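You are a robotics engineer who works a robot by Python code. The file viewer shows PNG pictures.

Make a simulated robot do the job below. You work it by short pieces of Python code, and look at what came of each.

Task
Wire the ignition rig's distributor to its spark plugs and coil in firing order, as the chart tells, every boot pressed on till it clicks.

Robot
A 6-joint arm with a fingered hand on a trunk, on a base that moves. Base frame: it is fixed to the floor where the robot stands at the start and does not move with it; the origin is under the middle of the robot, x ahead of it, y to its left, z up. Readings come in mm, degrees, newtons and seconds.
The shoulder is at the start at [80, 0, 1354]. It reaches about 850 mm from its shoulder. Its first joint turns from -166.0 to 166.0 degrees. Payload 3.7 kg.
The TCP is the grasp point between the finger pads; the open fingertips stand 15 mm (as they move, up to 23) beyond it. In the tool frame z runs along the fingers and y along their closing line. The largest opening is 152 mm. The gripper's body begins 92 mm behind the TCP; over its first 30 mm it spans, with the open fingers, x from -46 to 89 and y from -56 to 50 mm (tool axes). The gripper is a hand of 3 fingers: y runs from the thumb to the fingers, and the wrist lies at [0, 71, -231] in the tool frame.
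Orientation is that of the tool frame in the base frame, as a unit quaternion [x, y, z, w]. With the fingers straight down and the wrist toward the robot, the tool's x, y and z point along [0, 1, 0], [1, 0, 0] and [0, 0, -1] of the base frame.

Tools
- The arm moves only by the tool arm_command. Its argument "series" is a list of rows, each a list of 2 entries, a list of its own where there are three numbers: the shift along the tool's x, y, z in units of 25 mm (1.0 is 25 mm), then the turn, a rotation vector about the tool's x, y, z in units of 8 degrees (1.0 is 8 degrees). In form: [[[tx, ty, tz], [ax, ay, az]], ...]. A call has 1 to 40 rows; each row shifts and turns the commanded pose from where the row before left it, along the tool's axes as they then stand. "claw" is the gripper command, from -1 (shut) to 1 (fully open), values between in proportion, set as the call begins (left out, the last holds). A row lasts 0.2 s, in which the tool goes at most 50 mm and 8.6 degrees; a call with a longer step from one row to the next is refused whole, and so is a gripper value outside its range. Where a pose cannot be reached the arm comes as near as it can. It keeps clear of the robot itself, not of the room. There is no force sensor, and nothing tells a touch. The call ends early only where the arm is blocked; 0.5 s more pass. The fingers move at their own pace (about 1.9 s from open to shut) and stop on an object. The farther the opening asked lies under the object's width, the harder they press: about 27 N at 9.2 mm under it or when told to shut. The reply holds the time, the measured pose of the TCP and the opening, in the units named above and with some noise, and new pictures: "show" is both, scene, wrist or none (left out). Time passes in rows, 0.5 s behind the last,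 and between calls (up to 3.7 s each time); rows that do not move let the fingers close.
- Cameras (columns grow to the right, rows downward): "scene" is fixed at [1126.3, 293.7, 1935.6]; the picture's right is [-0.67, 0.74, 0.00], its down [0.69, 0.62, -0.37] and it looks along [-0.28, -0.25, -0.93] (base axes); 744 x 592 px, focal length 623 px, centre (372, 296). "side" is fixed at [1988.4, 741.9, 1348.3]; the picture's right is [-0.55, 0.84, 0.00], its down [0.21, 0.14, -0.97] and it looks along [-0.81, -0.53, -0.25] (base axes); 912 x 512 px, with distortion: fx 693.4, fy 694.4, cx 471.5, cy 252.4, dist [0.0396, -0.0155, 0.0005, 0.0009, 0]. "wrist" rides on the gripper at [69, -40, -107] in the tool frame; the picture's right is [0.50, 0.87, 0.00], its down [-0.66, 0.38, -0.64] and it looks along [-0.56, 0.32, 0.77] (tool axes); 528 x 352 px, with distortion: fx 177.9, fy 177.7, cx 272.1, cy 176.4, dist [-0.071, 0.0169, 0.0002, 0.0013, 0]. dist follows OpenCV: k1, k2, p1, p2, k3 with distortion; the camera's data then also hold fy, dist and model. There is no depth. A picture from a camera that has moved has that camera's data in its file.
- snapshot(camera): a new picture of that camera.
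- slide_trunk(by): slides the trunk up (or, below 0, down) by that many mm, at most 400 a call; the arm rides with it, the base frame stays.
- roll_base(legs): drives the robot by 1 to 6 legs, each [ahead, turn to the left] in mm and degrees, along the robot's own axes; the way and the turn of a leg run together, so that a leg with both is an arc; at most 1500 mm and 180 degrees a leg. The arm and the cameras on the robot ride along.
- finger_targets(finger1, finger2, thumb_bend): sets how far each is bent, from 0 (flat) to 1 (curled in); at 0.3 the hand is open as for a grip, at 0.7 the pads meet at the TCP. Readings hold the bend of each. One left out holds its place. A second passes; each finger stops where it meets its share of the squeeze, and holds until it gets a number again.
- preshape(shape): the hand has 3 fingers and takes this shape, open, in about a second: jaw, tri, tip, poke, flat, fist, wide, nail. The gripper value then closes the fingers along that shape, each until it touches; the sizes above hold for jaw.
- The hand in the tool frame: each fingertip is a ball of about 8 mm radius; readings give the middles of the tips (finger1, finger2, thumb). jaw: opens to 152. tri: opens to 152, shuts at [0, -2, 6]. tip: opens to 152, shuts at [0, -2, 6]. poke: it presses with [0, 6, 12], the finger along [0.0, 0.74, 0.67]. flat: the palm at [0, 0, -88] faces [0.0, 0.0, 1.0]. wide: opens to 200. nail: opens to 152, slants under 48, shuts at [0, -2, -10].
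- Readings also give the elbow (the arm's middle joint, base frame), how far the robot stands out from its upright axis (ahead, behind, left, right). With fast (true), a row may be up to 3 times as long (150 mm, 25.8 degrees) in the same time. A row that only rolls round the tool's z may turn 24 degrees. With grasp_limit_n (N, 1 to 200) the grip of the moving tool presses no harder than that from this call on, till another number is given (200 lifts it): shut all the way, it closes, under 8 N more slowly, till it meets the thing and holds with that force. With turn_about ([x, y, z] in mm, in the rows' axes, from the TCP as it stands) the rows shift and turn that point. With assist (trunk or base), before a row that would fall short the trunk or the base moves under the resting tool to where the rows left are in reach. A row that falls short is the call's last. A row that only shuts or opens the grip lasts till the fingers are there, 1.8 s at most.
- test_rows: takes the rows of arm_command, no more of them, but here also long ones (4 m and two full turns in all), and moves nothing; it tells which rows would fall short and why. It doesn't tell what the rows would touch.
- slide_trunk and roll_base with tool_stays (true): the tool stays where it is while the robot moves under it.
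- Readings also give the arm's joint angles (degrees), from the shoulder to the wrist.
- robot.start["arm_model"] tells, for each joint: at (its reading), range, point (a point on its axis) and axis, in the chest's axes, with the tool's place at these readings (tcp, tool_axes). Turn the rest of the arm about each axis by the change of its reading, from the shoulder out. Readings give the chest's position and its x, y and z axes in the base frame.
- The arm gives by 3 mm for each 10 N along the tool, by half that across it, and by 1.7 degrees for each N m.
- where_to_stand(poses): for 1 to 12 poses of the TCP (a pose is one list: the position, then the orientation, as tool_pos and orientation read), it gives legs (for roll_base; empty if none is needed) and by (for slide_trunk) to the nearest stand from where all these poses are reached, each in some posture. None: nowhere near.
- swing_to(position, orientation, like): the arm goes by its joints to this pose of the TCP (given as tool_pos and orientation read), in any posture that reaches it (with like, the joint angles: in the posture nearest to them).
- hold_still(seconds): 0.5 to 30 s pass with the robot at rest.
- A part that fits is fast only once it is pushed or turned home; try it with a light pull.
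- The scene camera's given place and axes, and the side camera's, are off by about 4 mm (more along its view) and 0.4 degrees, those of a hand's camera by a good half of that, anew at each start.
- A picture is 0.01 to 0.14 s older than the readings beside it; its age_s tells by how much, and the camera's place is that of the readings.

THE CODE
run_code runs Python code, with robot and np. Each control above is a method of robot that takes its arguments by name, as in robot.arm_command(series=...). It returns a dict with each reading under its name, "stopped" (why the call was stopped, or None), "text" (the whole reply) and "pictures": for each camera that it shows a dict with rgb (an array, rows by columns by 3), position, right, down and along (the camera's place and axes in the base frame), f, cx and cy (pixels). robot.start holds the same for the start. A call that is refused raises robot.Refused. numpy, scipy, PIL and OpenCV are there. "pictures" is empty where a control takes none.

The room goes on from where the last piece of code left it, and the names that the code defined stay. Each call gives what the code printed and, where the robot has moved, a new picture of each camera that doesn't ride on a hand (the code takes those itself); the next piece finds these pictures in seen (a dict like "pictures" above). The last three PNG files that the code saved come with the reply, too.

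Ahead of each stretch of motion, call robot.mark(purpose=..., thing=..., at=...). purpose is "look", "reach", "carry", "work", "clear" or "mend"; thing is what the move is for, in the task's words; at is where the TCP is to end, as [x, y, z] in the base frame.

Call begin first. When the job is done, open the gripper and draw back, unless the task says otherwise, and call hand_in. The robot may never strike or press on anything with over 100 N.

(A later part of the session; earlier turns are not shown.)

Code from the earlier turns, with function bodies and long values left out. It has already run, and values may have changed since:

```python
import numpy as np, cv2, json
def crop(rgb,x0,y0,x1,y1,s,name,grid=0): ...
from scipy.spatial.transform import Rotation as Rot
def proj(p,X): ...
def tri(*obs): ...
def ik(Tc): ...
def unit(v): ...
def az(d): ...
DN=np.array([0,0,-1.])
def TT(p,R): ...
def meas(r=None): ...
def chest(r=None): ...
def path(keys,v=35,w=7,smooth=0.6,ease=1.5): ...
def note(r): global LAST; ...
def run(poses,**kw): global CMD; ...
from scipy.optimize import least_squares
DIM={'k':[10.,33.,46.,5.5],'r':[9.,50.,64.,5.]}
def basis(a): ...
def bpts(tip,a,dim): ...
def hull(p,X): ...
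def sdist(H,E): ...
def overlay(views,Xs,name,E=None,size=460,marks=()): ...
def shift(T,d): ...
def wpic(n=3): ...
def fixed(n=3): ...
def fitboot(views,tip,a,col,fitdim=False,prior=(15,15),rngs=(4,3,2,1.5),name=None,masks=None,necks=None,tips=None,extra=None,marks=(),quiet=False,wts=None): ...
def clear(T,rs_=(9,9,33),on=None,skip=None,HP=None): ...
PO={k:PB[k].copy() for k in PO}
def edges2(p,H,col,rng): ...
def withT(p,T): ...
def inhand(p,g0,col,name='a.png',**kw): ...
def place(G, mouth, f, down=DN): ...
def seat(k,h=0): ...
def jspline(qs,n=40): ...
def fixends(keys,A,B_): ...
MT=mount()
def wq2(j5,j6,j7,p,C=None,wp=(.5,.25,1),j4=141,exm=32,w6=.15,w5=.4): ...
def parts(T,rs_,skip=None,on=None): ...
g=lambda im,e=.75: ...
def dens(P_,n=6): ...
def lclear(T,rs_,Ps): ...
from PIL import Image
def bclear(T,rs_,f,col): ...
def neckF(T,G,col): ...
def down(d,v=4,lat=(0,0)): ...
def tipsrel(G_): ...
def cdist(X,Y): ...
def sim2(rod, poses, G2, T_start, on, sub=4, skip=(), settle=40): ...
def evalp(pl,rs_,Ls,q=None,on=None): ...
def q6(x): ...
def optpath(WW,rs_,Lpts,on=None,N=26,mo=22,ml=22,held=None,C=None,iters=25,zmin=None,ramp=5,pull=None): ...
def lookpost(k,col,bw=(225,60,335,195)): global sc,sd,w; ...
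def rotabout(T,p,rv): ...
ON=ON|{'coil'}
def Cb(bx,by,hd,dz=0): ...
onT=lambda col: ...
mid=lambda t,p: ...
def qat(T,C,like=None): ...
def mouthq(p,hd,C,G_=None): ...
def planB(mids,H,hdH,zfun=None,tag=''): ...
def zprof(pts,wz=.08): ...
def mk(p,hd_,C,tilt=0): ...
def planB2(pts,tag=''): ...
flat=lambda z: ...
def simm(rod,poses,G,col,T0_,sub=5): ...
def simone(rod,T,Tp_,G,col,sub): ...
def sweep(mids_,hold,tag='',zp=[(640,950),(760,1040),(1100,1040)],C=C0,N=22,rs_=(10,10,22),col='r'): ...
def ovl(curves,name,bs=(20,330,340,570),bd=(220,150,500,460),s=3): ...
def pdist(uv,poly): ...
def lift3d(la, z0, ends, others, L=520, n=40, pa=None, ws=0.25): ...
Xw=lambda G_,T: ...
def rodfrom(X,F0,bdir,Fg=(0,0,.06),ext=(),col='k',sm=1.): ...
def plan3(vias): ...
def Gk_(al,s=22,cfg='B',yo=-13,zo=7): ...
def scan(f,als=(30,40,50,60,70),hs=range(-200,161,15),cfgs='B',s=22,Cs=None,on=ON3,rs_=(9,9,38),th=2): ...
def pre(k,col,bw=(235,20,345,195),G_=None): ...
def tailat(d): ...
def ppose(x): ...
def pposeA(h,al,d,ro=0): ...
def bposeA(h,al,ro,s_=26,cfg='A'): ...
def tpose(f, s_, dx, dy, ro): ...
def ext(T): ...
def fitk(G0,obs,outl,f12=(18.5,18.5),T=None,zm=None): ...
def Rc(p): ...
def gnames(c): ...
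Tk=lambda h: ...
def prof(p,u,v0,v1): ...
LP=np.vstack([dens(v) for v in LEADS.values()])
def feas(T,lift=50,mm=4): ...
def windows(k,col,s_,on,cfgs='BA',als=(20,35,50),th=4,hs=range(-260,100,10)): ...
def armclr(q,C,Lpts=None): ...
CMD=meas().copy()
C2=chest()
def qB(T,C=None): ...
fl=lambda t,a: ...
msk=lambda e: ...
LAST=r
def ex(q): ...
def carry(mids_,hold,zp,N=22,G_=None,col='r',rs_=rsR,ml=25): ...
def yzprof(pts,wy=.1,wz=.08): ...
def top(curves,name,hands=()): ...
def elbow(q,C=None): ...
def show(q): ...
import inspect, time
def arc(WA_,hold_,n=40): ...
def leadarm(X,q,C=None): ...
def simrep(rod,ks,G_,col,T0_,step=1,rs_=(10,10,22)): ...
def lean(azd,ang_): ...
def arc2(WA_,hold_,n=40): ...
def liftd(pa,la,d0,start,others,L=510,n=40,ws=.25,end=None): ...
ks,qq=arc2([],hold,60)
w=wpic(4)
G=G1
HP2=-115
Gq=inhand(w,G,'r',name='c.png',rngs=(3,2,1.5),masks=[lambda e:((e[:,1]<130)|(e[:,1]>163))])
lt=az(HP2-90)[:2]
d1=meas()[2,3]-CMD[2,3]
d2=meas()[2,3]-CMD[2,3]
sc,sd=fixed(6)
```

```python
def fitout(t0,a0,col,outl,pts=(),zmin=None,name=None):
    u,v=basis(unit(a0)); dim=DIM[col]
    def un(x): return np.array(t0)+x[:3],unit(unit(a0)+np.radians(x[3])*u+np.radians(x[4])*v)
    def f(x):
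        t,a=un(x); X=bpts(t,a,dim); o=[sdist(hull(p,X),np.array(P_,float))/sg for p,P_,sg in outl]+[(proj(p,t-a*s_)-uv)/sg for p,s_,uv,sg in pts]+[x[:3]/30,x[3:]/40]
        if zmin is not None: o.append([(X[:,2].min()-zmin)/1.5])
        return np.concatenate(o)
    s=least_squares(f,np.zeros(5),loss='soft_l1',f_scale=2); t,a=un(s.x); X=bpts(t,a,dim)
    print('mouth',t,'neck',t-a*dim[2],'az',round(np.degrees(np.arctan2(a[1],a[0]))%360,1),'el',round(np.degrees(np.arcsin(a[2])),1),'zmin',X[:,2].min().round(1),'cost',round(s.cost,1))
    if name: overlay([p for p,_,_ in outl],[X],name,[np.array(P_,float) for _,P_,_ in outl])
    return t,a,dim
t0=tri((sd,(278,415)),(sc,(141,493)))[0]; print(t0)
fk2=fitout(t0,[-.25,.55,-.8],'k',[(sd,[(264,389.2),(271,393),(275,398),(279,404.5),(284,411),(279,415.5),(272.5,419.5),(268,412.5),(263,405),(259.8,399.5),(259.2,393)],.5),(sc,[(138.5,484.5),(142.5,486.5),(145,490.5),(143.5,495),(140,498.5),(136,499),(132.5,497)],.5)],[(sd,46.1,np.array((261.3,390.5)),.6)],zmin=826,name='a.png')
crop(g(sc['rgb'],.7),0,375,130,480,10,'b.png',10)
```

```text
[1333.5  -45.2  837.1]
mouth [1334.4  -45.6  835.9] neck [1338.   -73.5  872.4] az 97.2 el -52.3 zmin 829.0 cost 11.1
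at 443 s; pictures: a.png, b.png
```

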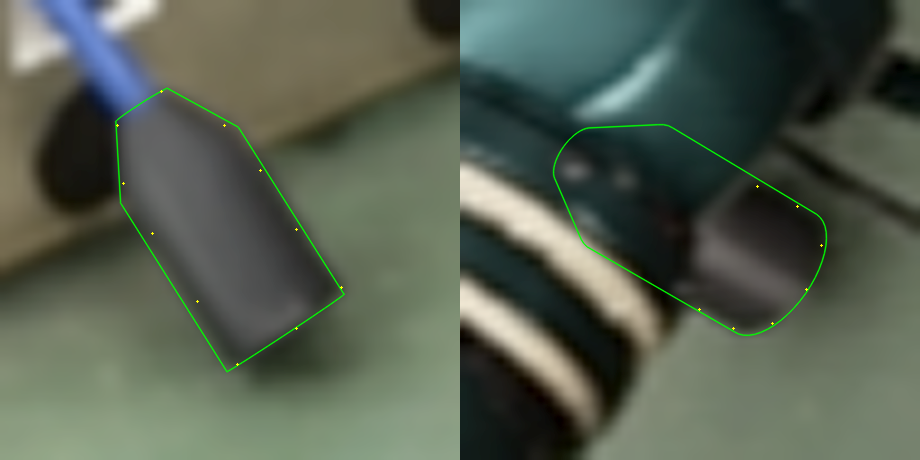

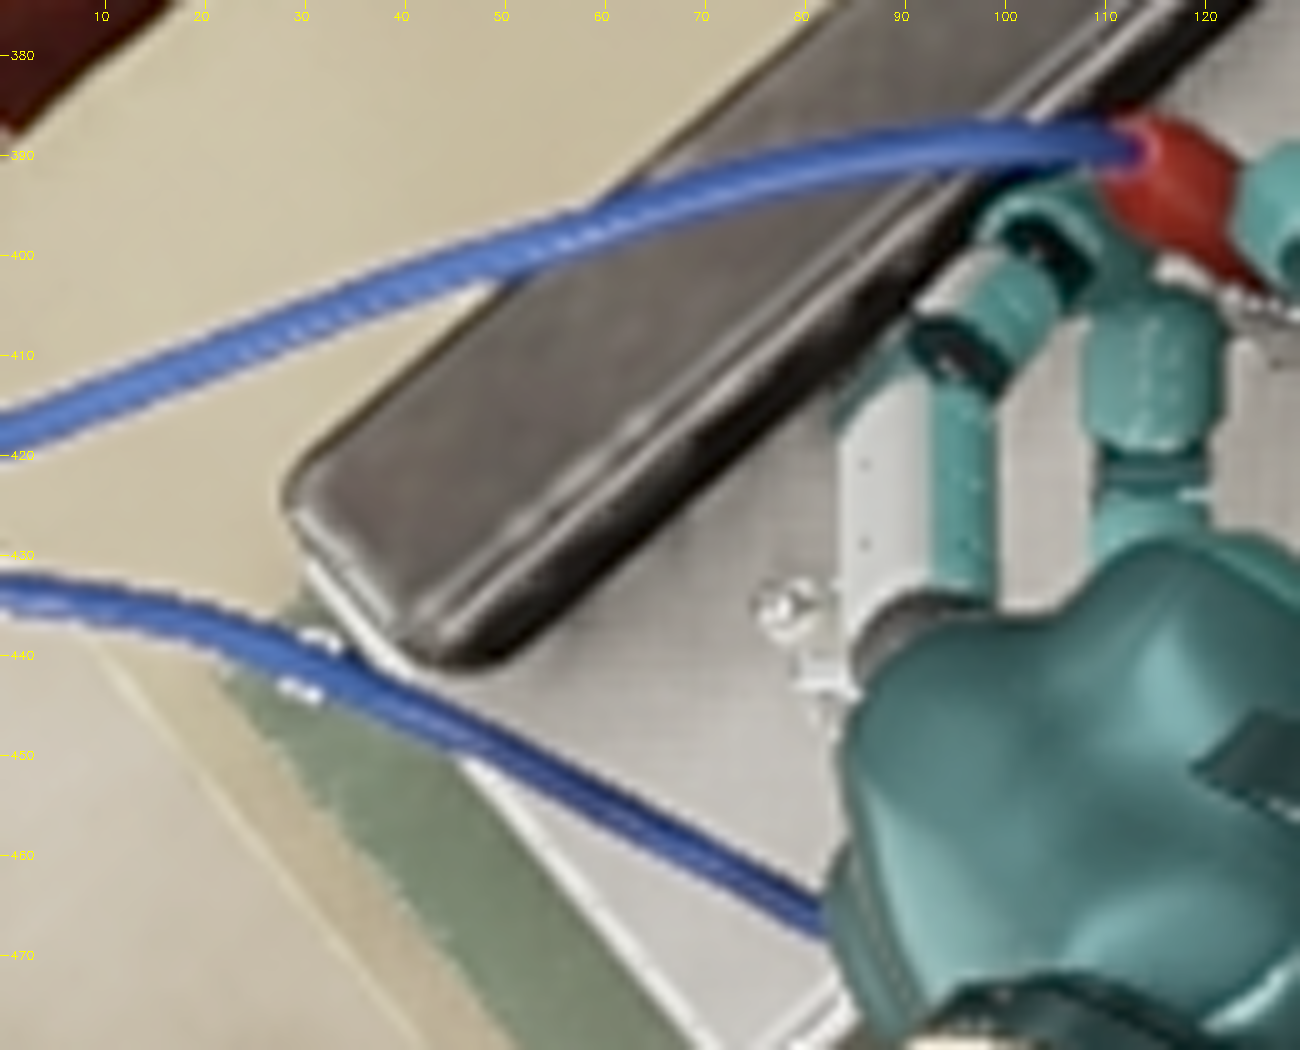

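```python
ls=[(243,255),(225,255),(207,255.5),(195,258),(183,259.5),(168,258),(155,259),(146,263),(142,270),(142,278),(147,284),(158,290),(168,298),(178,305),(192,311),(203,318),(210,328),(217,338),(226,347),(236,360),(246,372),(254,381)]
sp_=[(105,388.5),(85,390.5),(65,396),(40,403.5),(20,410),(0,418),(0,434),(20,437.5),(40,445),(60,455),(82,466)]
nk2=seat('p2',65.4); n2=fk2[0]-fk2[1]*46.1
Xp=liftd(sd,ls,[1190,1130,1080,1090,1130],np.array([nk2,nk2+[1,0,10],nk2+[7,-2,25]]),[(sc,sp_,1.)],L=515,end=n2)
ovl([Xp],'a.png',bs=(0,330,260,560),bd=(120,200,400,440),s=3.5)
def gripR(f,s,al,cfg,roll,yo=-12,zo=8):
    # hand pose for a standing boot: roll 0 = fingers come down in the boot's upright plane
    Gx=Gk_(al,s,cfg,yo=yo,zo=zo); a=f[1]; n0=unit(DN-a*(DN@a)); n=Rot.from_rotvec(a*np.radians(roll)).apply(n0); t,ag=Gx; ng=unit(np.array([0,0,1.])-ag*ag[2])
    R=np.array([a,n,np.cross(a,n)]).T@np.array([ag,ng,np.cross(ag,ng)]); return TT(f[0]-R@t,R),Gx
LPx=np.vstack([LP,dens(Xp[:-4],3)])
for cfg in 'BA':
    for al in (20,35,50,60):
        for roll in (-60,-40,-20,0,20,40,60):
            T,Gx=gripR(fk2,23,al,cfg,roll); qs_=ik(np.linalg.inv(C2)@T); c=clear(T,(10,10,40))
            if qs_ and c[0]>-2: print(cfg,al,roll,[q.round().tolist() for q in qs_],c,lclear(T,(10,10,40),LPx),'hand az',round(np.degrees(np.arctan2(T[1,2],T[0,2]))),'el',round(np.degrees(np.arcsin(T[2,2]))))
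```

```text
len 516 cost 11.5 [[1236, -143, 992], [1283, -160, 1065], [1312, -173, 1069], [1340, -185, 1071], [1371, -192, 1073], [1395, -206, 1078], [1412, -226, 1065], [1406, -228, 1035], [1390, -213, 1015], [1376, -193, 997], [1364, -167, 983], [1360, -147, 958], [1354, -125, 935], [1349, -104, 911], [1342, -85, 887]] [1338.   -73.5  872.4]
B 20 0 [[49.0, 36.0, 0.0, 53.0, -50.0, -90.0, -43.0]] (17.2, 'table', 'f1') 31.8 hand az -83 el -58
B 35 0 [[52.0, 50.0, 0.0, 30.0, -42.0, -90.0, -49.0]] (19.4, 'table', 'f1') 21.6 hand az -83 el -73
B 50 -40 [[66.0, 46.0, 0.0, 43.0, -15.0, -77.0, -100.0]] (-1.4, 'block', 'th') 18.0 hand az 18 el -65
B 50 -20 [[60.0, 55.0, 0.0, 24.0, -29.0, -81.0, -76.0], [60.0, 64.0, 0.0, 3.0, -30.0, -71.0, -70.0]] (10.5, 'T2', 'cam') 15.7 hand az 5 el -77
A 20 0 [[68.0, 21.0, 0.0, 79.0, 35.0, -63.0, 87.0]] (2.5, 'can', 'f2') -3.2 hand az -83 el -58
A 20 20 [[57.0, 24.0, 0.0, 75.0, 5.0, -59.0, 115.0]] (15.9, 'table', 'th') 39.7 hand az -116 el -54
A 20 40 [[49.0, 35.0, 0.0, 54.0, -22.0, -58.0, 143.0]] (10.5, 'table', 'th') 38.1 hand az -142 el -45
A 35 -20 [[78.0, 37.0, 0.0, 51.0, 55.0, -83.0, 69.0]] (1.4, 'block', 'f1') -19.0 hand az -35 el -68
A 35 0 [[70.0, 32.0, 0.0, 66.0, 36.0, -74.0, 94.0]] (12.4, 'can', 'f2') 1.9 hand az -83 el -73
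A 35 20 [[61.0, 34.0, 0.0, 65.0, 14.0, -69.0, 118.0]] (16.1, 'table', 'th') 32.3 hand az -130 el -68
A 35 40 [[54.0, 43.0, 0.0, 45.0, -9.0, -63.0, 142.0]] (10.8, 'table', 'th') 30.9 hand az -157 el -57
A 50 20 [[65.0, 47.0, 0.0, 42.0, 22.0, -71.0, 118.0]] (7.8, 'block', 'f1') 6.4 hand az -170 el -77
at 443 s; pictures: a.png
```

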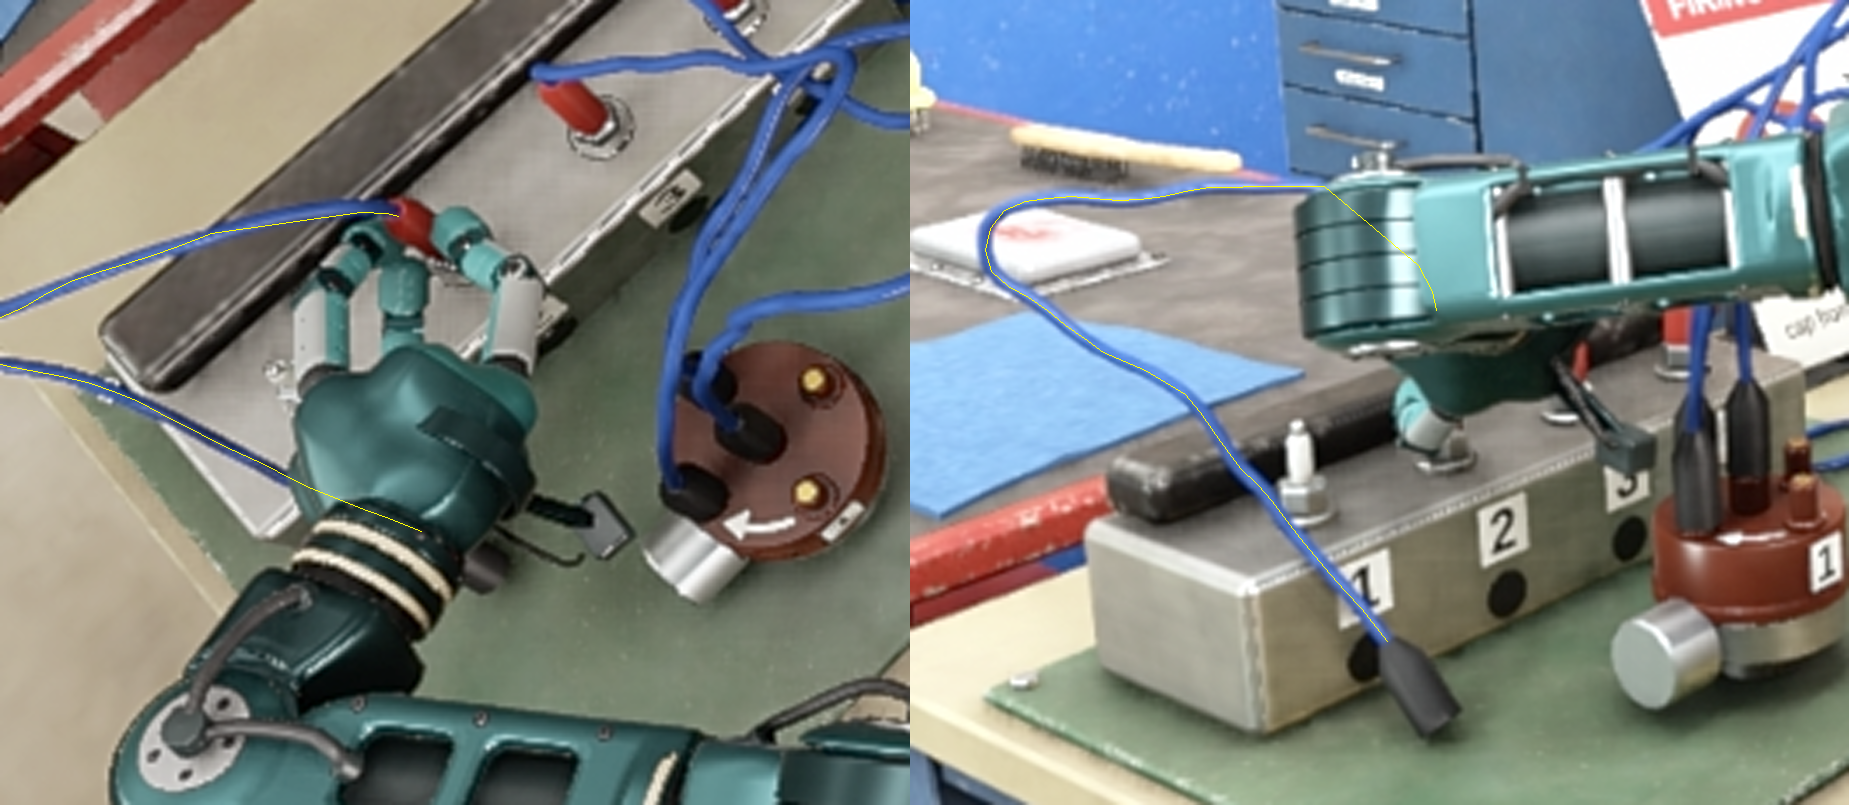

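```python
for cfg in 'BA':
  for al in (25,33,42,52):
    for h in range(-75,-10,8):
        Gx=Gk_(al,23,cfg,yo=-10,zo=9); T=place(Gx,seat('T4',-4),h); P_=parts(T,(10,10,26),skip='T4'); P2=parts(T,(10,10,36),skip='T4'); m=min(v[0] for v in P_.values())
        if m>0:
            qs_=ik(np.linalg.inv(C2)@T); print(cfg,al,h,{k:v for k,v in P_.items() if v[0]<15},'th open',P2['th'],'L',lclear(T,(10,10,26),LP),lclear(shift(T,[0,0,40]),(10,10,26),LP),[ (q.round().astype(int).tolist(),armclr(q,C2)) for q in qs_][:1])
```

```text
B 25 -35 {'f1': (0.6, 'cap'), 'f2': (9.3, 'C'), 'th': (14.5, 'cap'), 'cam': (6.9, 'coilbody')} th open (15.7, 'cap') L 25.3 16.2 [([102, -11, 0, 114, -142, 39, 34], (125, 129))]
B 33 -59 {'f1': (2.0, 'cap'), 'f2': (1.4, 'C')} th open (17.6, 'cap') L 12.3 7.5 [([76, -14, 0, 123, 147, 51, 102], (141, 147))]
B 33 -51 {'f1': (2.4, 'cap'), 'f2': (4.1, 'C'), 'th': (14.9, 'cap')} th open (17.1, 'cap') L 15.2 10.3 [([85, -14, 0, 122, -15, -44, -97], (128, 147))]
B 33 -43 {'f1': (3.3, 'cap'), 'f2': (6.1, 'C'), 'th': (14.9, 'cap')} th open (16.6, 'cap') L 18.2 12.8 [([92, -12, 0, 121, 5, -43, -118], (115, 145))]
B 33 -35 {'f1': (4.1, 'cap'), 'f2': (8.1, 'C'), 'th': (14.9, 'cap'), 'cam': (7.0, 'coilbody')} th open (16.0, 'cap') L 21.2 15.0 [([99, -10, 0, 118, -157, 47, 43], (102, 130))]
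B 42 -51 {'f1': (6.9, 'cap'), 'f2': (0.2, 'C')} th open (17.4, 'cap') L 10.6 6.1 [([82, -10, 0, 125, -18, -59, -101], (102, 144))]
B 42 -43 {'f1': (7.3, 'cap'), 'f2': (3.4, 'C')} th open (16.9, 'cap') L 13.9 9.4 [([88, -8, 0, 124, -4, -56, -116], (90, 143))]
B 42 -35 {'f1': (7.7, 'cap'), 'f2': (6.4, 'C')} th open (16.3, 'cap') L 16.9 12.6 [([94, -6, 0, 122, 10, -57, -131], (77, 136))]
B 42 -27 {'f1': (7.9, 'cap'), 'f2': (8.8, 'C'), 'cam': (4.6, 'coil')} th open (15.8, 'cap') L 19.9 13.4 [([98, -3, 0, 119, 22, -60, -144], (64, 117))]
B 42 -11 {'f1': (8.3, 'cap'), 'f2': (13.1, 'C'), 'cam': (1.4, 'coil')} th open (15.2, 'cap') L 10.2 -12.7 [([104, 4, 0, 110, 40, -70, -163], (42, 79))]
B 52 -35 {'f1': (10.3, 'cap'), 'f2': (1.6, 'C')} th open (16.6, 'cap') L 11.7 7.7 [([88, -2, 0, 124, -1, -69, -129], (52, 144))]
B 52 -27 {'f1': (10.3, 'cap'), 'f2': (5.0, 'C'), 'cam': (9.4, 'coil')} th open (16.1, 'cap') L 15.1 1.3 [([92, 0, 0, 122, 10, -70, -140], (40, 131))]
B 52 -19 {'f1': (10.3, 'cap'), 'f2': (8.4, 'C'), 'cam': (2.9, 'coil')} th open (15.7, 'cap') L 7.9 -10.3 [([96, 3, 0, 119, 19, -72, -150], (28, 115))]
B 52 -11 {'f1': (10.3, 'cap'), 'f2': (11.4, 'C'), 'cam': (8.6, 'coil')} th open (15.6, 'cap') L -4.9 -20.6 [([99, 6, 0, 115, 27, -75, -159], (17, 100))]
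A 25 -75 {'f2': (6.3, 'cap'), 'th': (2.4, 'C')} th open (-4.5, 'C') L 31.2 10.1 [([103, -11, 0, 113, 67, -76, 35], (124, 127))]
A 25 -67 {'f2': (6.5, 'cap'), 'th': (4.2, 'C')} th open (-1.0, 'C') L 33.5 11.9 [([107, -7, 0, 109, 70, -87, 31], (105, 105))]
A 25 -59 {'f2': (6.5, 'cap'), 'th': (6.2, 'C')} th open (2.6, 'C') L 35.6 13.9 [([110, -2, 0, 104, 72, -97, 27], (83, 82))]
A 25 -51 {'f2': (6.5, 'cap'), 'th': (8.3, 'C')} th open (6.2, 'C') L 37.4 16.0 [([111, 4, 0, 98, 73, -106, 24], (61, 61))]
A 25 -43 {'f2': (6.3, 'cap'), 'th': (10.6, 'C')} th open (8.9, 'T1') L 24.9 18.2 [([112, 9, 0, 91, 74, -113, 20], (42, 41))]
A 25 -35 {'f2': (6.1, 'cap'), 'th': (12.8, 'C'), 'palm': (13.1, 'coil'), 'wrist': (5.9, 'coil')} th open (11.2, 'T1') L 3.2 5.7 []
A 33 -75 {'f2': (7.8, 'cap'), 'th': (2.3, 'C')} th open (-4.7, 'C') L 28.5 9.8 [([101, -8, 0, 117, 60, -82, 48], (96, 120))]
A 33 -67 {'f2': (8.0, 'cap'), 'th': (4.0, 'C')} th open (-1.2, 'C') L 31.3 11.7 [([105, -4, 0, 113, 64, -92, 43], (84, 98))]
A 33 -59 {'f2': (8.0, 'cap'), 'th': (6.0, 'C')} th open (2.4, 'C') L 33.9 13.6 [([107, 1, 0, 108, 67, -100, 38], (68, 77))]
A 33 -51 {'f2': (7.9, 'cap'), 'th': (8.2, 'C')} th open (6.0, 'C') L 35.4 15.8 [([109, 6, 0, 102, 69, -108, 34], (48, 58))]
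A 33 -43 {'f2': (7.8, 'cap'), 'th': (10.4, 'C')} th open (8.8, 'T1') L 13.3 12.2 []
A 33 -35 {'f2': (7.7, 'cap'), 'th': (12.6, 'C'), 'wrist': (8.0, 'coil')} th open (11.1, 'T1') L -8.0 -2.2 []
A 42 -75 {'f2': (9.2, 'cap'), 'th': (2.0, 'C')} th open (-4.9, 'C') L 23.9 9.3 [([99, -3, 0, 119, 55, -89, 61], (63, 114))]
A 42 -67 {'f2': (9.3, 'cap'), 'th': (3.8, 'C')} th open (-1.5, 'C') L 26.8 11.4 [([102, 1, 0, 115, 59, -97, 55], (52, 95))]
A 42 -59 {'f2': (9.3, 'cap'), 'th': (5.8, 'C')} th open (2.1, 'C') L 29.0 13.3 [([104, 5, 0, 110, 62, -105, 50], (41, 77))]
A 42 -51 {'f2': (9.2, 'cap'), 'th': (7.9, 'C')} th open (5.7, 'C') L 14.0 3.1 [([106, 9, 0, 104, 65, -112, 45], (27, 61))]
A 42 -43 {'f2': (9.1, 'cap'), 'th': (10.1, 'C')} th open (8.8, 'T1') L -3.5 -6.2 []
A 42 -35 {'f2': (9.0, 'cap'), 'th': (12.4, 'C')} th open (11.0, 'T1') L -21.6 -18.0 []
A 42 -27 {'f2': (8.9, 'cap'), 'th': (14.6, 'C')} th open (13.4, 'T1') L -35.0 -31.6 []
A 42 -19 {'f2': (8.8, 'cap'), 'palm': (13.1, 'coil')} th open (15.2, 'cap') L -25.2 -28.1 []
A 42 -11 {'f2': (8.7, 'cap')} th open (15.2, 'cap') L -23.0 -21.3 []
A 52 -75 {'f2': (10.7, 'cap'), 'th': (1.3, 'C')} th open (-5.2, 'C') L 2.4 6.0 [([96, 3, 0, 118, 51, -98, 73], (26, 112))]
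A 52 -67 {'f2': (10.7, 'cap'), 'th': (3.5, 'C')} th open (-1.9, 'C') L 4.8 -5.6 [([99, 6, 0, 114, 55, -105, 67], (15, 97))]
A 52 -59 {'f2': (10.8, 'cap'), 'th': (5.5, 'C')} th open (1.7, 'C') L -3.5 -16.4 [([101, 10, 0, 110, 58, -111, 61], (7, 84))]
A 52 -51 {'f2': (10.7, 'cap'), 'th': (7.5, 'C')} th open (5.3, 'C') L -15.9 -23.7 []
A 52 -43 {'f2': (10.6, 'cap'), 'th': (9.7, 'C')} th open (8.7, 'T1') L -30.7 -23.4 []
A 52 -35 {'f2': (10.5, 'cap'), 'th': (12.0, 'C')} th open (10.9, 'T1') L -43.7 -26.6 []
A 52 -27 {'f2': (10.4, 'cap'), 'th': (14.2, 'C')} th open (13.1, 'T1') L -31.0 -22.4 []
A 52 -19 {'f2': (10.3, 'cap')} th open (15.6, 'cap') L -24.9 -11.3 []
A 52 -11 {'f1': (14.8, 'T3'), 'f2': (10.3, 'cap')} th open (15.6, 'cap') L -36.0 -7.9 []
at 443 s; pictures: none, as the robot has not moved
```

```python
for al in (33,38,42):
    for roll in (-25,-15,-5,5):
        T,Gx=gripR(fk2,23,al,'B',roll); q=qB(T,C2); print(al,roll,None if q is None else q.round(),clear(T,(10,10,40)),lclear(T,(10,10,40),LPx))
Tg,Gk=gripR(fk2,23,38,'B',-10)
F0=neckF(place(G,seat('p2'),HP2),G,'r'); rodP=rodfrom(Xp,F0,fk2[1],Fg=(0,0.0,.13))
```

```text
33 -25 [ 61.  32.   0.  67. -27. -82. -78.] (-18.7, 'T2', 'cam') 13.4
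33 -15 [ 57.  36.   0.  60. -35. -87. -68.] (-3.5, 'T2', 'cam') 14.5
33 -5 [ 53.  42.   0.  47. -41. -91. -56.] (20.0, 'table', 'f1') 23.3
33 5 None (18.2, 'table', 'f1') 22.5
38 -25 [ 61.  36.   0.  60. -26. -84. -80.] (-11.0, 'T2', 'cam') 8.7
38 -15 [ 57.  40.   0.  52. -34. -88. -70.] (-2.4, 'T2', 'cam') 9.7
38 -5 [ 54.  48.   0.  36. -39. -90. -57.] (19.6, 'T2', 'cam') 20.1
38 5 None (17.6, 'block', 'f2') 19.3
42 -25 [ 61.  40.   0.  54. -26. -84. -82.] (-4.2, 'T2', 'cam') 8.9
42 -15 [ 58.  45.   0.  44. -33. -88. -71.] (0.6, 'T2', 'cam') 9.7
42 -5 [ 55.  57.   0.  16. -38. -84. -54.] (18.2, 'block', 'f2') 17.9
42 5 None (13.7, 'block', 'f2') 17.2
moments [23. 19. 13.  6.  1.  3.  1.  1.  2.  2.  2.]
at 443 s; pictures: none, as the robot has not moved
```

```python
Tg,Gk=gripR(fk2,23,36,'B',-4); print(qB(Tg,C2).round(),parts(Tg,(10,10,45)))
HT4=-40
WP=[((1335,-25,880),-86,(-85,32)),((1325,40,940),-82,(-80,22)),((1280,110,970),-70,(-60,12)),((1210,125,975),-55,(-40,6)),((1165,90,968),-44,(0,2)),((1160,50,958),-41,(0,0)),((1164,27.2,948),HT4,(0,0))]
Ts=[Tg]+[place(Gk,m,h,lean(*l)) for m,h,l in WP]; qs=[qB(T,C2) for T in Ts]
for q,T in zip(qs,Ts): print(q.round() if q is not None else None,clear(T,(10,10,26)),lclear(T,(10,10,26),LP),armclr(q,C2), round(ex(q)))
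ks=fixends(jspline(qs,24),Tg,Ts[-1])
t0=time.time(); rB,outB=sim2(rodP,ks[1:]+[place(Gk,seat('T4'),HT4)],Gk,Tg,ON,sub=4); print(time.time()-t0)
top(outB[0:24:4]+outB[-2:],'a.png'); print(outB[-1][::3].round().tolist())
```

```text
[ 53.  46.   0.  39. -40. -91. -56.] {'f1': (20.3, 'table'), 'f2': (23.7, 'block'), 'th': (20.6, 'table'), 'palm': (62.6, 'T2'), 'wrist': (110.4, 'T2'), 'cam': (22.1, 'T2')}
[ 53.  46.   0.  39. -40. -91. -56.] (20.3, 'table', 'f1') 31.5 (123, 124) 241
[  49.   40.    0.   58.  -46. -105.  -55.] (47.7, 'can', 'th') 60.1 (152, 157) 241
Traceback (most recent call last):
  File "code350", line 5, in <module>
    for q,T in zip(qs,Ts): print(q.round() if q is not None else None,clear(T,(10,10,26)),lclear(T,(10,10,26),LP),armclr(q,C2), round(ex(q)))
                                                                                                                  ~~~~~~^^^^^^
  File "code305", line 8, in armclr
    T,ps,_=fk(q,True); T=C@T; ps=ps@C[:3,:3].T+C[:3,3]; wr=T[:3,:3]@[0,71,-231]+T[:3,3]; X=np.array([ps[2]*(1-t)+wr*t for t in np.linspace(0,1,8)])
           ~~^^^^^^^^
  File "code5", line 23, in fk
    R=Rot.from_rotvec(a*np.radians(q[i]-Q0[i])).as_matrix(); M=np.eye(4); M[:3,:3]=R; M[:3,3]=PT[i]-R@PT[i]; T=T@M
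                                   ~^^^
TypeError: 'NoneType' object is not subscriptable
at 443 s; pictures: none, as the robot has not moved
```

```python
def carryT4(Tg_,Gk_0,qstart=None):
    hold=[((1163,85,972),-46),((1161,52,960),-42),((1164,27.2,950),HT4)]
    hq=[qB(place(Gk_0,*p),C2) for p in hold]
    W1=[qB(Tg_,C2) if qstart is None else qstart,wq2(-42,-98,-58,(1335,-15,925),exm=-999),wq2(-40,-100,-72,(1310,80,965),exm=-999),wq2(-25,-80,-95,(1235,135,990),exm=-999),hq[0]]
    for q in W1+hq[1:]: show(q)
    k1,Z=optpath(W1,(10,10,26),LP,held=(*Gk_0,'k'),N=16,ml=22,mo=22,ramp=8,iters=12)
    return fixends(jspline([q6(z) for z in Z[:-2:2]]+hq,90),Tg_,place(Gk_0,*hold[-1]))
G_red=G; G=Gk
ks=carryT4(Tg,Gk); pl=path(ks,v=30,w=6,smooth=.6,ease=3); ok,ms,qs=evalp(pl,(10,10,26),{'LP':LP},q=qB(Tg,C2))
print([(T[:3,:3]@Gk[0]+T[:3,3]).round().astype(int).tolist() for T in pl]); print([armclr(q,C2) for q in qs])
t0=time.time(); rB,outB=sim2(rodP,pl+[place(Gk,seat('T4'),HT4)],Gk,Tg,ON,sub=4); print(time.time()-t0)
top(outB[0:len(pl):4]+outB[-2:],'a.png'); print(outB[-1][::3].round().tolist())
```

```text
[53, 46, 0, 39, -40, -91, -56] tcp [1347.  -55.  862.] neck az -83 el 52 hand az -71 el -73 fing el 2 elbow [1244.  227. 1142.]
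[51, 21, 0, 93, -42, -98, -58] tcp [1333.  -15.  927.] neck az -111 el 69 hand az -63 el -52 fing el 11 elbow [1180.  323. 1047.]
[48, 4, 0, 124, -40, -100, -72] tcp [1308.   80.  967.] neck az -105 el 72 hand az -51 el -48 fing el 12 elbow [1123.  398. 1015.]
[64, 0, 0, 141, -25, -108, -95] tcp [1234.  122.  991.] neck az -93 el 65 hand az -36 el -53 fing el 15 elbow [1098.  412. 1012.]
[87, -19, 0, 142, -5, -61, -110] tcp [1167.   98. 1000.] neck az -33 el 90 hand az -46 el -36 fing el 0 elbow [1079.  518. 1018.]
[92, -12, 0, 135, 4, -59, -119] tcp [1164.   65.  988.] neck az -37 el 90 hand az -42 el -36 fing el 0 elbow [1084.  483. 1012.]
[93, -8, 0, 129, 7, -57, -122] tcp [1167.   41.  978.] neck az -38 el 90 hand az -40 el -36 fing el 0 elbow [1083.  458. 1010.]
rows 18 maxstep 12.0 minmarg 5.6 end [  93.6   -8.2    0.   128.8    7.7  -57.8 -122.5]
clear [22, 21, 22, 23, 30, 29, 26, 20, 19, 22, 29, 33, 34, 45, 45, 25, 14, 11] (11.2, 'C', 'f2')
LP [31, 30, 30, 31, 36, 31, 31, 25, 18, 22, 29, 34, 37, 45, 43, 24, 14, 12]
ex 105
[[1336, -43, 838], [1341, -36, 843], [1346, -26, 852], [1350, -13, 862], [1350, 5, 874], [1347, 21, 886], [1342, 37, 898], [1333, 54, 912], [1316, 69, 926], [1293, 79, 937], [1266, 84, 947], [1238, 85, 954], [1210, 85, 961], [1181, 85, 967], [1161, 67, 966], [1162, 45, 957], [1164, 31, 952], [1164, 27, 950]]
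[(120, 123), (119, 122), (120, 123), (119, 126), (120, 133), (123, 142), (120, 152), (116, 153), (113, 146), (110, 143), (112, 143), (117, 144), (126, 147), (136, 149), (127, 147), (105, 144), (93, 143), (89, 143)]
touch 0000000000000002222 end moment 11.6
5.278659105300903
[[1236.0, -141.0, 1000.0], [1237.0, -133.0, 1024.0], [1238.0, -121.0, 1046.0], [1236.0, -107.0, 1066.0], [1237.0, -91.0, 1085.0], [1242.0, -74.0, 1103.0], [1246.0, -56.0, 1120.0], [1249.0, -38.0, 1138.0], [1258.0, -24.0, 1155.0], [1276.0, -15.0, 1163.0], [1291.0, -10.0, 1148.0], [1288.0, -7.0, 1124.0], [1274.0, -3.0, 1104.0], [1256.0, 3.0, 1088.0], [1238.0, 12.0, 1073.0], [1223.0, 21.0, 1056.0], [1208.0, 29.0, 1037.0], [1193.0, 33.0, 1018.0], [1180.0, 33.0, 996.0], [1169.0, 30.0, 974.0], [1164.0, 28.0, 952.0], [1164.0, 28.0, 915.0]]
at 443 s; pictures: a.png
```

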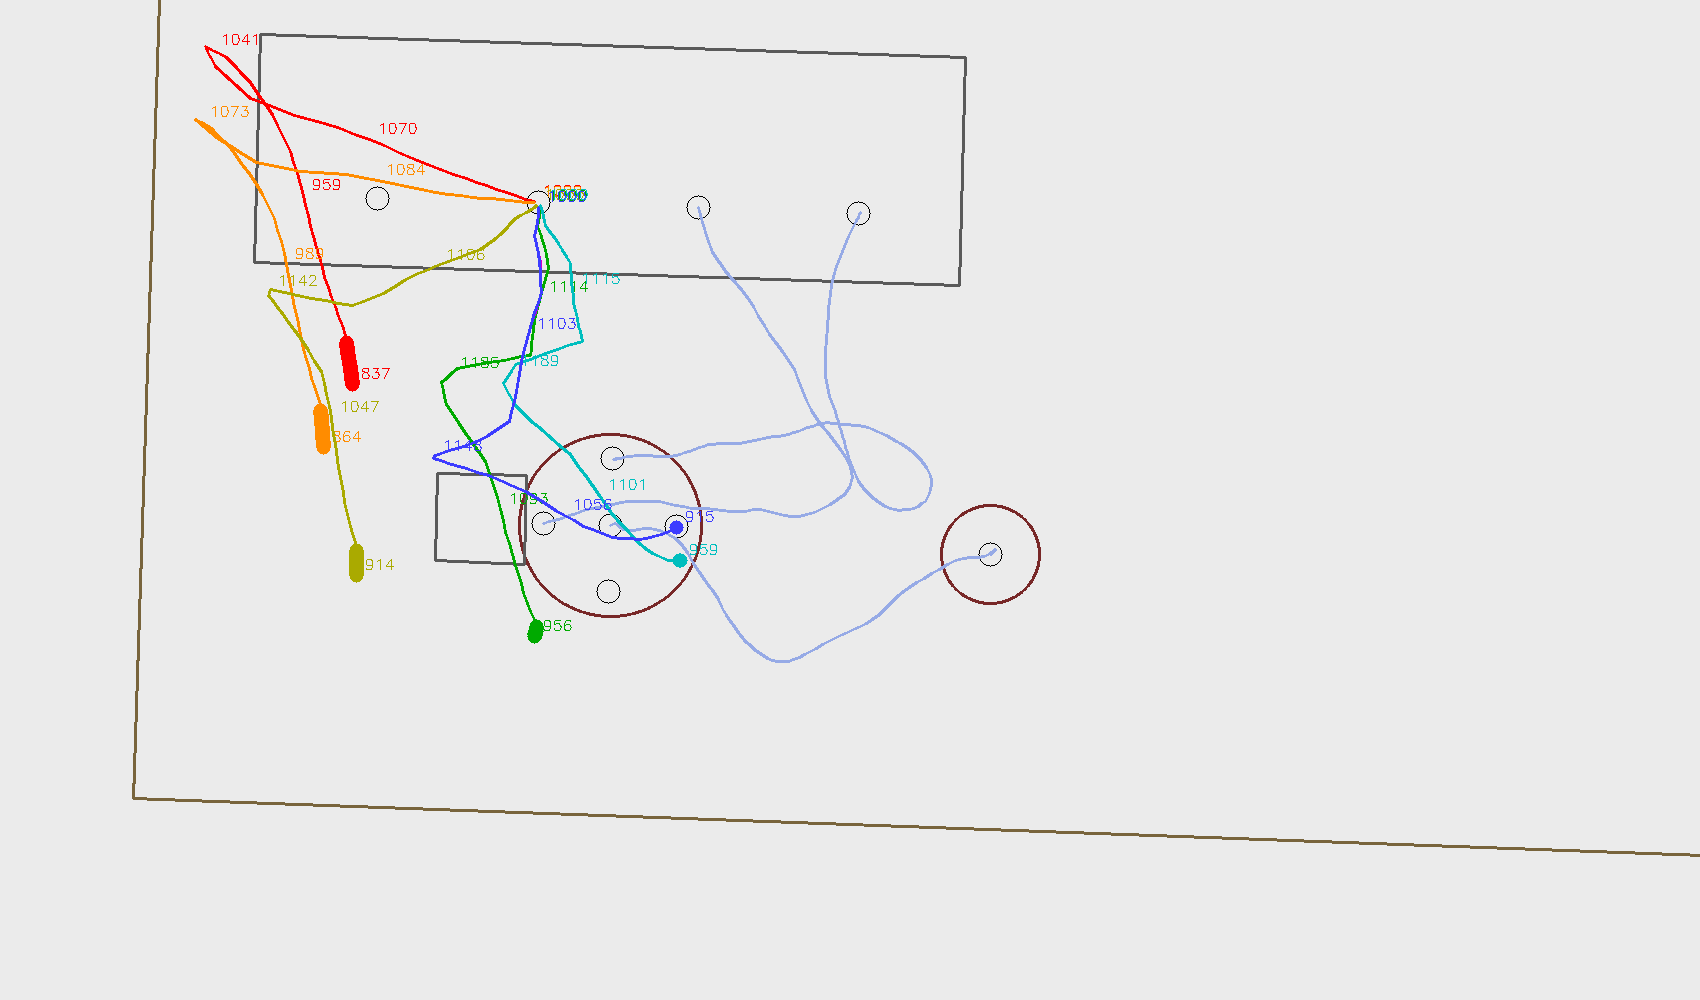

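```python
LPx=np.vstack([LP,dens(Xp,3)]); M=meas()
nB=unit(Tg[:3,2]-fk2[1]*(Tg[:3,2]@fk2[1])); print(nB)
Tpre=shift(Tg,-nB*22-Tg[:3,2]*28)
Toff=shift(CMD,az(HP2+180+(-12))*26+[0,0,10])
for T in (CMD,Toff,Tpre): print(parts(T,(10,10,36),skip='p2'),parts(T,(10,10,36))['f1'],parts(T,(10,10,36))['f2'],parts(T,(10,10,36))['th'])
k1,Z=optpath([qB(Toff,C2),wq2(-55,-100,-35,(1310,-70,985),exm=-999),qB(shift(Tpre,[0,0,15]),C2),qB(Tpre,C2)],(10,10,36),LPx,N=10,ml=20,mo=20,ramp=5,iters=15)
ks=[CMD]+fixends(k1,Toff,Tpre); pl=path(ks,v=22,w=6,smooth=.5,ease=2.5); ok,ms,qs=evalp(pl,(10,10,36),{'LP':LPx}); print([T[:3,3].round().tolist() for T in pl]); print([bclear(T,(10,10,36),fk2,'k') for T in pl[-3:]])
```

```text
[ 0.2 -0.8 -0.6]
{'f1': (36.3, 'block'), 'f2': (48.2, 'cover'), 'th': (45.3, 'p3'), 'palm': (56.7, 'T3'), 'wrist': (106.1, 'T2'), 'cam': (11.1, 'T2')} (-1.0, 'p2') (-4.0, 'p2') (11.5, 'p2')
{'f1': (40.6, 'p1'), 'f2': (50.5, 'p1'), 'th': (43.6, 'T3'), 'palm': (55.5, 'T2'), 'wrist': (122.6, 'T2'), 'cam': (22.2, 'T2')} (22.7, 'p2') (15.5, 'p2') (20.9, 'p2')
{'f1': (56.3, 'can'), 'f2': (53.7, 'block'), 'th': (40.2, 'can'), 'palm': (55.3, 'T2'), 'wrist': (126.2, 'T2'), 'cam': (36.8, 'T2')} (56.3, 'can') (53.7, 'block') (40.2, 'can')
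rows 13 maxstep 5.9 minmarg 8.4 end [  52.6   38.5    0.    63.3  -41.4 -103.9  -66.1]
clear [-2, 7, 24, 30, 29, 27, 26, 27, 33, 39, 38, 37, 36] (-2.2, 'p2', 'f2')
LP [9, 16, 26, 31, 34, 37, 36, 30, 25, 24, 28, 31, 33]
ex 226
[[1251.0, -133.0, 970.0], [1258.0, -123.0, 975.0], [1271.0, -110.0, 971.0], [1280.0, -102.0, 961.0], [1289.0, -94.0, 952.0], [1297.0, -86.0, 943.0], [1305.0, -77.0, 935.0], [1313.0, -68.0, 927.0], [1321.0, -58.0, 920.0], [1329.0, -48.0, 913.0], [1336.0, -39.0, 907.0], [1340.0, -33.0, 904.0], [1341.0, -31.0, 903.0]]
[[34.2, 28.4, 42.4], [34.5, 30.6, 38.1], [34.9, 31.7, 36.4]]
at 443 s; pictures: none, as the robot has not moved
```

```python
robot.mark(purpose='clear',thing='red boot on plug 2',at=Toff[:3,3].round().tolist())
r=robot.finger_targets(finger1=.68,finger2=.68,thumb_bend=.56); note(r); print(r['fingertips'],r['bend'])
robot.mark(purpose='reach',thing='black boot of the lead for plug 2',at=Tpre[:3,3].round().tolist())
r=run(pl); print(r['fingertips'],r['bend'])
sc,sd=fixed(5); w=wpic(4); M=meas()
f_=fitboot([withT(w,M@MT)],fk2[0],fk2[1],'k',name='a.png',prior=(5,6))
Image.fromarray(g(w['rgb'],.6)).resize((1056,704)).save('b.png')
crop(g(sd['rgb'],.75),220,270,340,430,7,'c.png',10)
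```

```text
t 444.1 pos [1249.6, -136.5, 969.2] dev [1.6 0.1 0.4] ang [-0.2 -0.1  0. ] q [53.8, 47.0, 0.0, 37.0, -66.4, -101.2, -9.7] stopped None
[[9.7, 6.4, 6.4], [-9.6, 5.7, 8.4], [0.0, -40.6, 7.9]] [0.68, 0.68, 0.56]
t 447.2 pos [1342.2, -31.0, 903.6] dev [ 1.2 -0.4  1.1] ang [-0.1 -0.1 -0. ] q [52.5, 38.7, 0.0, 63.3, -41.4, -104.1, -66.2] stopped None
[[11.4, 5.8, 5.7], [-10.1, 5.5, 5.9], [-0.1, -34.9, 6.4]] [0.68, 0.68, 0.56]
tip [1331.8  -48.   831.8] az 93.3 el -60.6 a [ -2.8  49.1 -87.1] [(121, 0.29)]
at 447 s; pictures: scene, side, a.png, b.png, c.png
```

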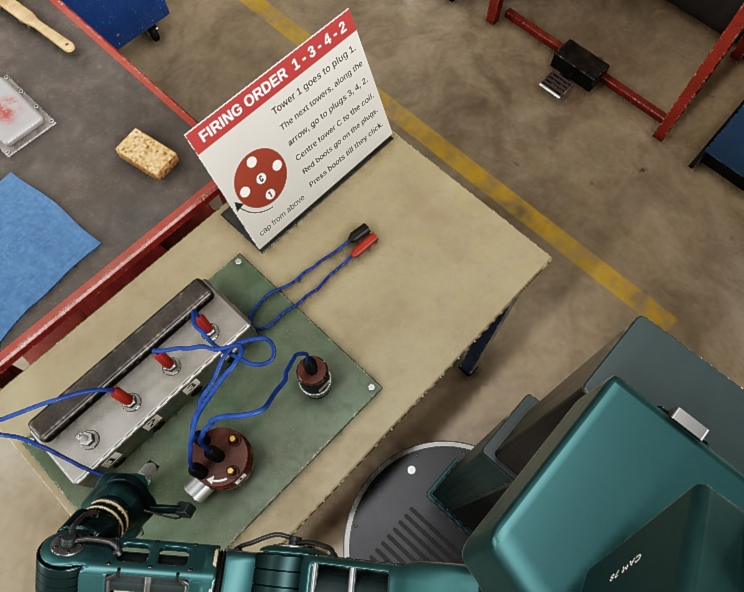

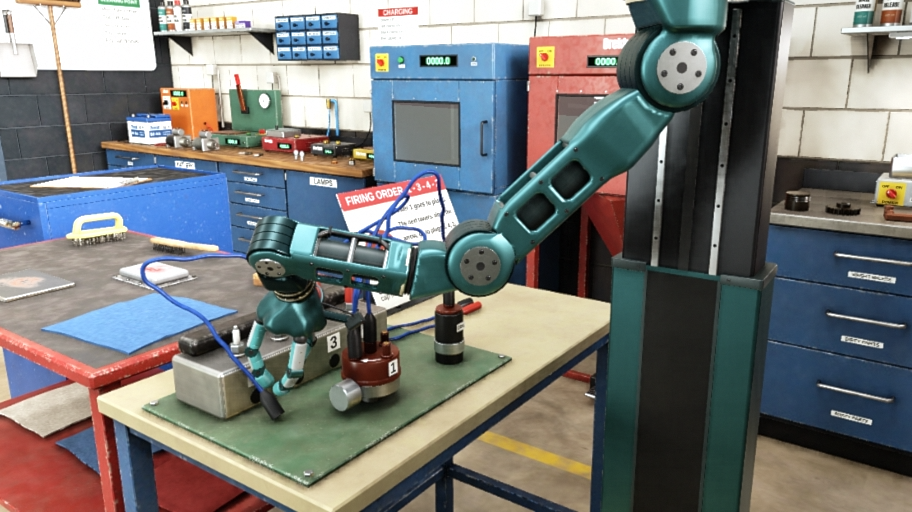

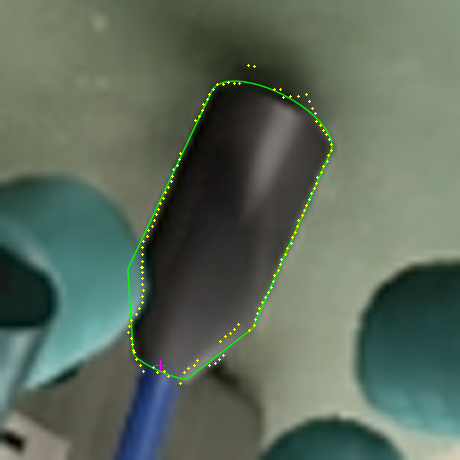

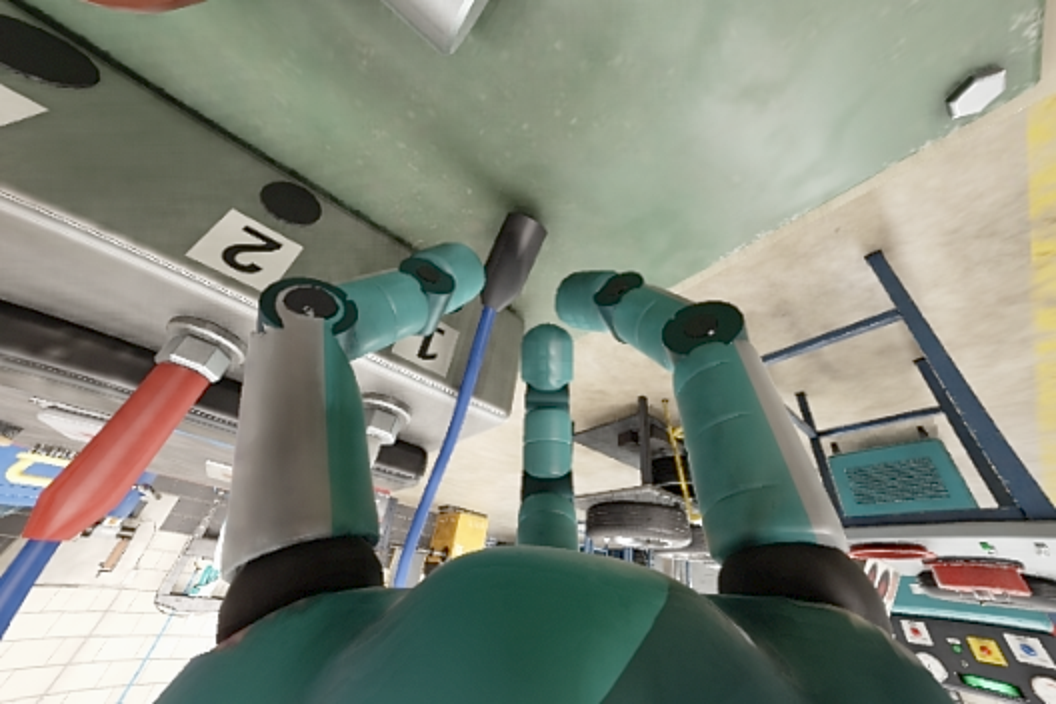

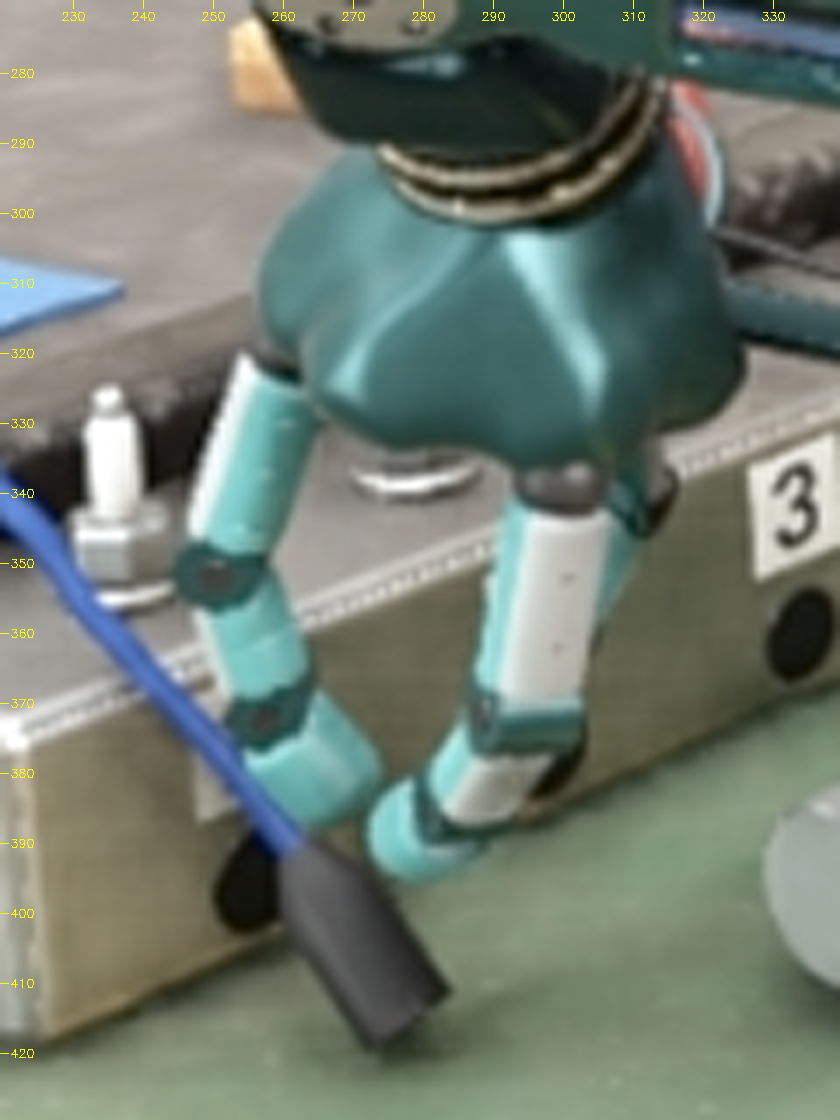

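```python
ft=np.array(LAST['fingertips'])@M[:3,:3].T+M[:3,3]; print(ft,[proj(sd,x).round(1) for x in ft])
wv=withT(w,M@MT); e,oc=edges2(wv,hull(wv,bpts(*f_)),'k',2); e=e[~oc]; e=e[~((e[:,0]<250)&(e[:,1]>130)&(e[:,1]<150))]
f2_=fitout(f_[0],f_[1],'k',[(wv,e[::3],.5),(sd,[(264,389.2),(271,393),(275,398),(279,404.5),(284,411),(279,415.5),(272.5,419.5),(268,412.5),(263,405),(259.8,399.5),(259.2,393)],1.2)],name='a.png')
print(tri((wv,(263,112.5)),(sd,(278,415))),tri((wv,(245.5,153)),(sd,(261.3,390.5))))
crop(g(sd['rgb'],.75),235,355,300,425,14,'c.png',5); crop(g(w['rgb'],.6),225,95,290,170,13,'b.png',5)
print(proj(wv,PO['p1']),proj(wv,seat('p2')),proj(wv,seat('p2',65.4)))
```

```text
[[1346.6  -20.7  895.2]
 [1349.8  -41.2  901.1]
 [1308.5  -39.1  896. ]] [array([280.1, 387.2]), array([268.8, 381.2]), array([291. , 374.8])]
mouth [1332.2  -47.7  830.6] neck [1333.5  -73.3  869. ] az 93.1 el -56.3 zmin 824.4 cost 30.5
(array([1331.6,  -47.2,  835.2]), [np.float64(0.9588483677404878), np.float64(0.9588483677406308)]) (array([1336.2,  -75.5,  870. ]), [np.float64(1.8334223921042363), np.float64(1.833422392104032)])
[177.9 249.7] [ 95.4 186.3] [ 28.1 271.8]
at 447 s; pictures: a.png, c.png, b.png
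```

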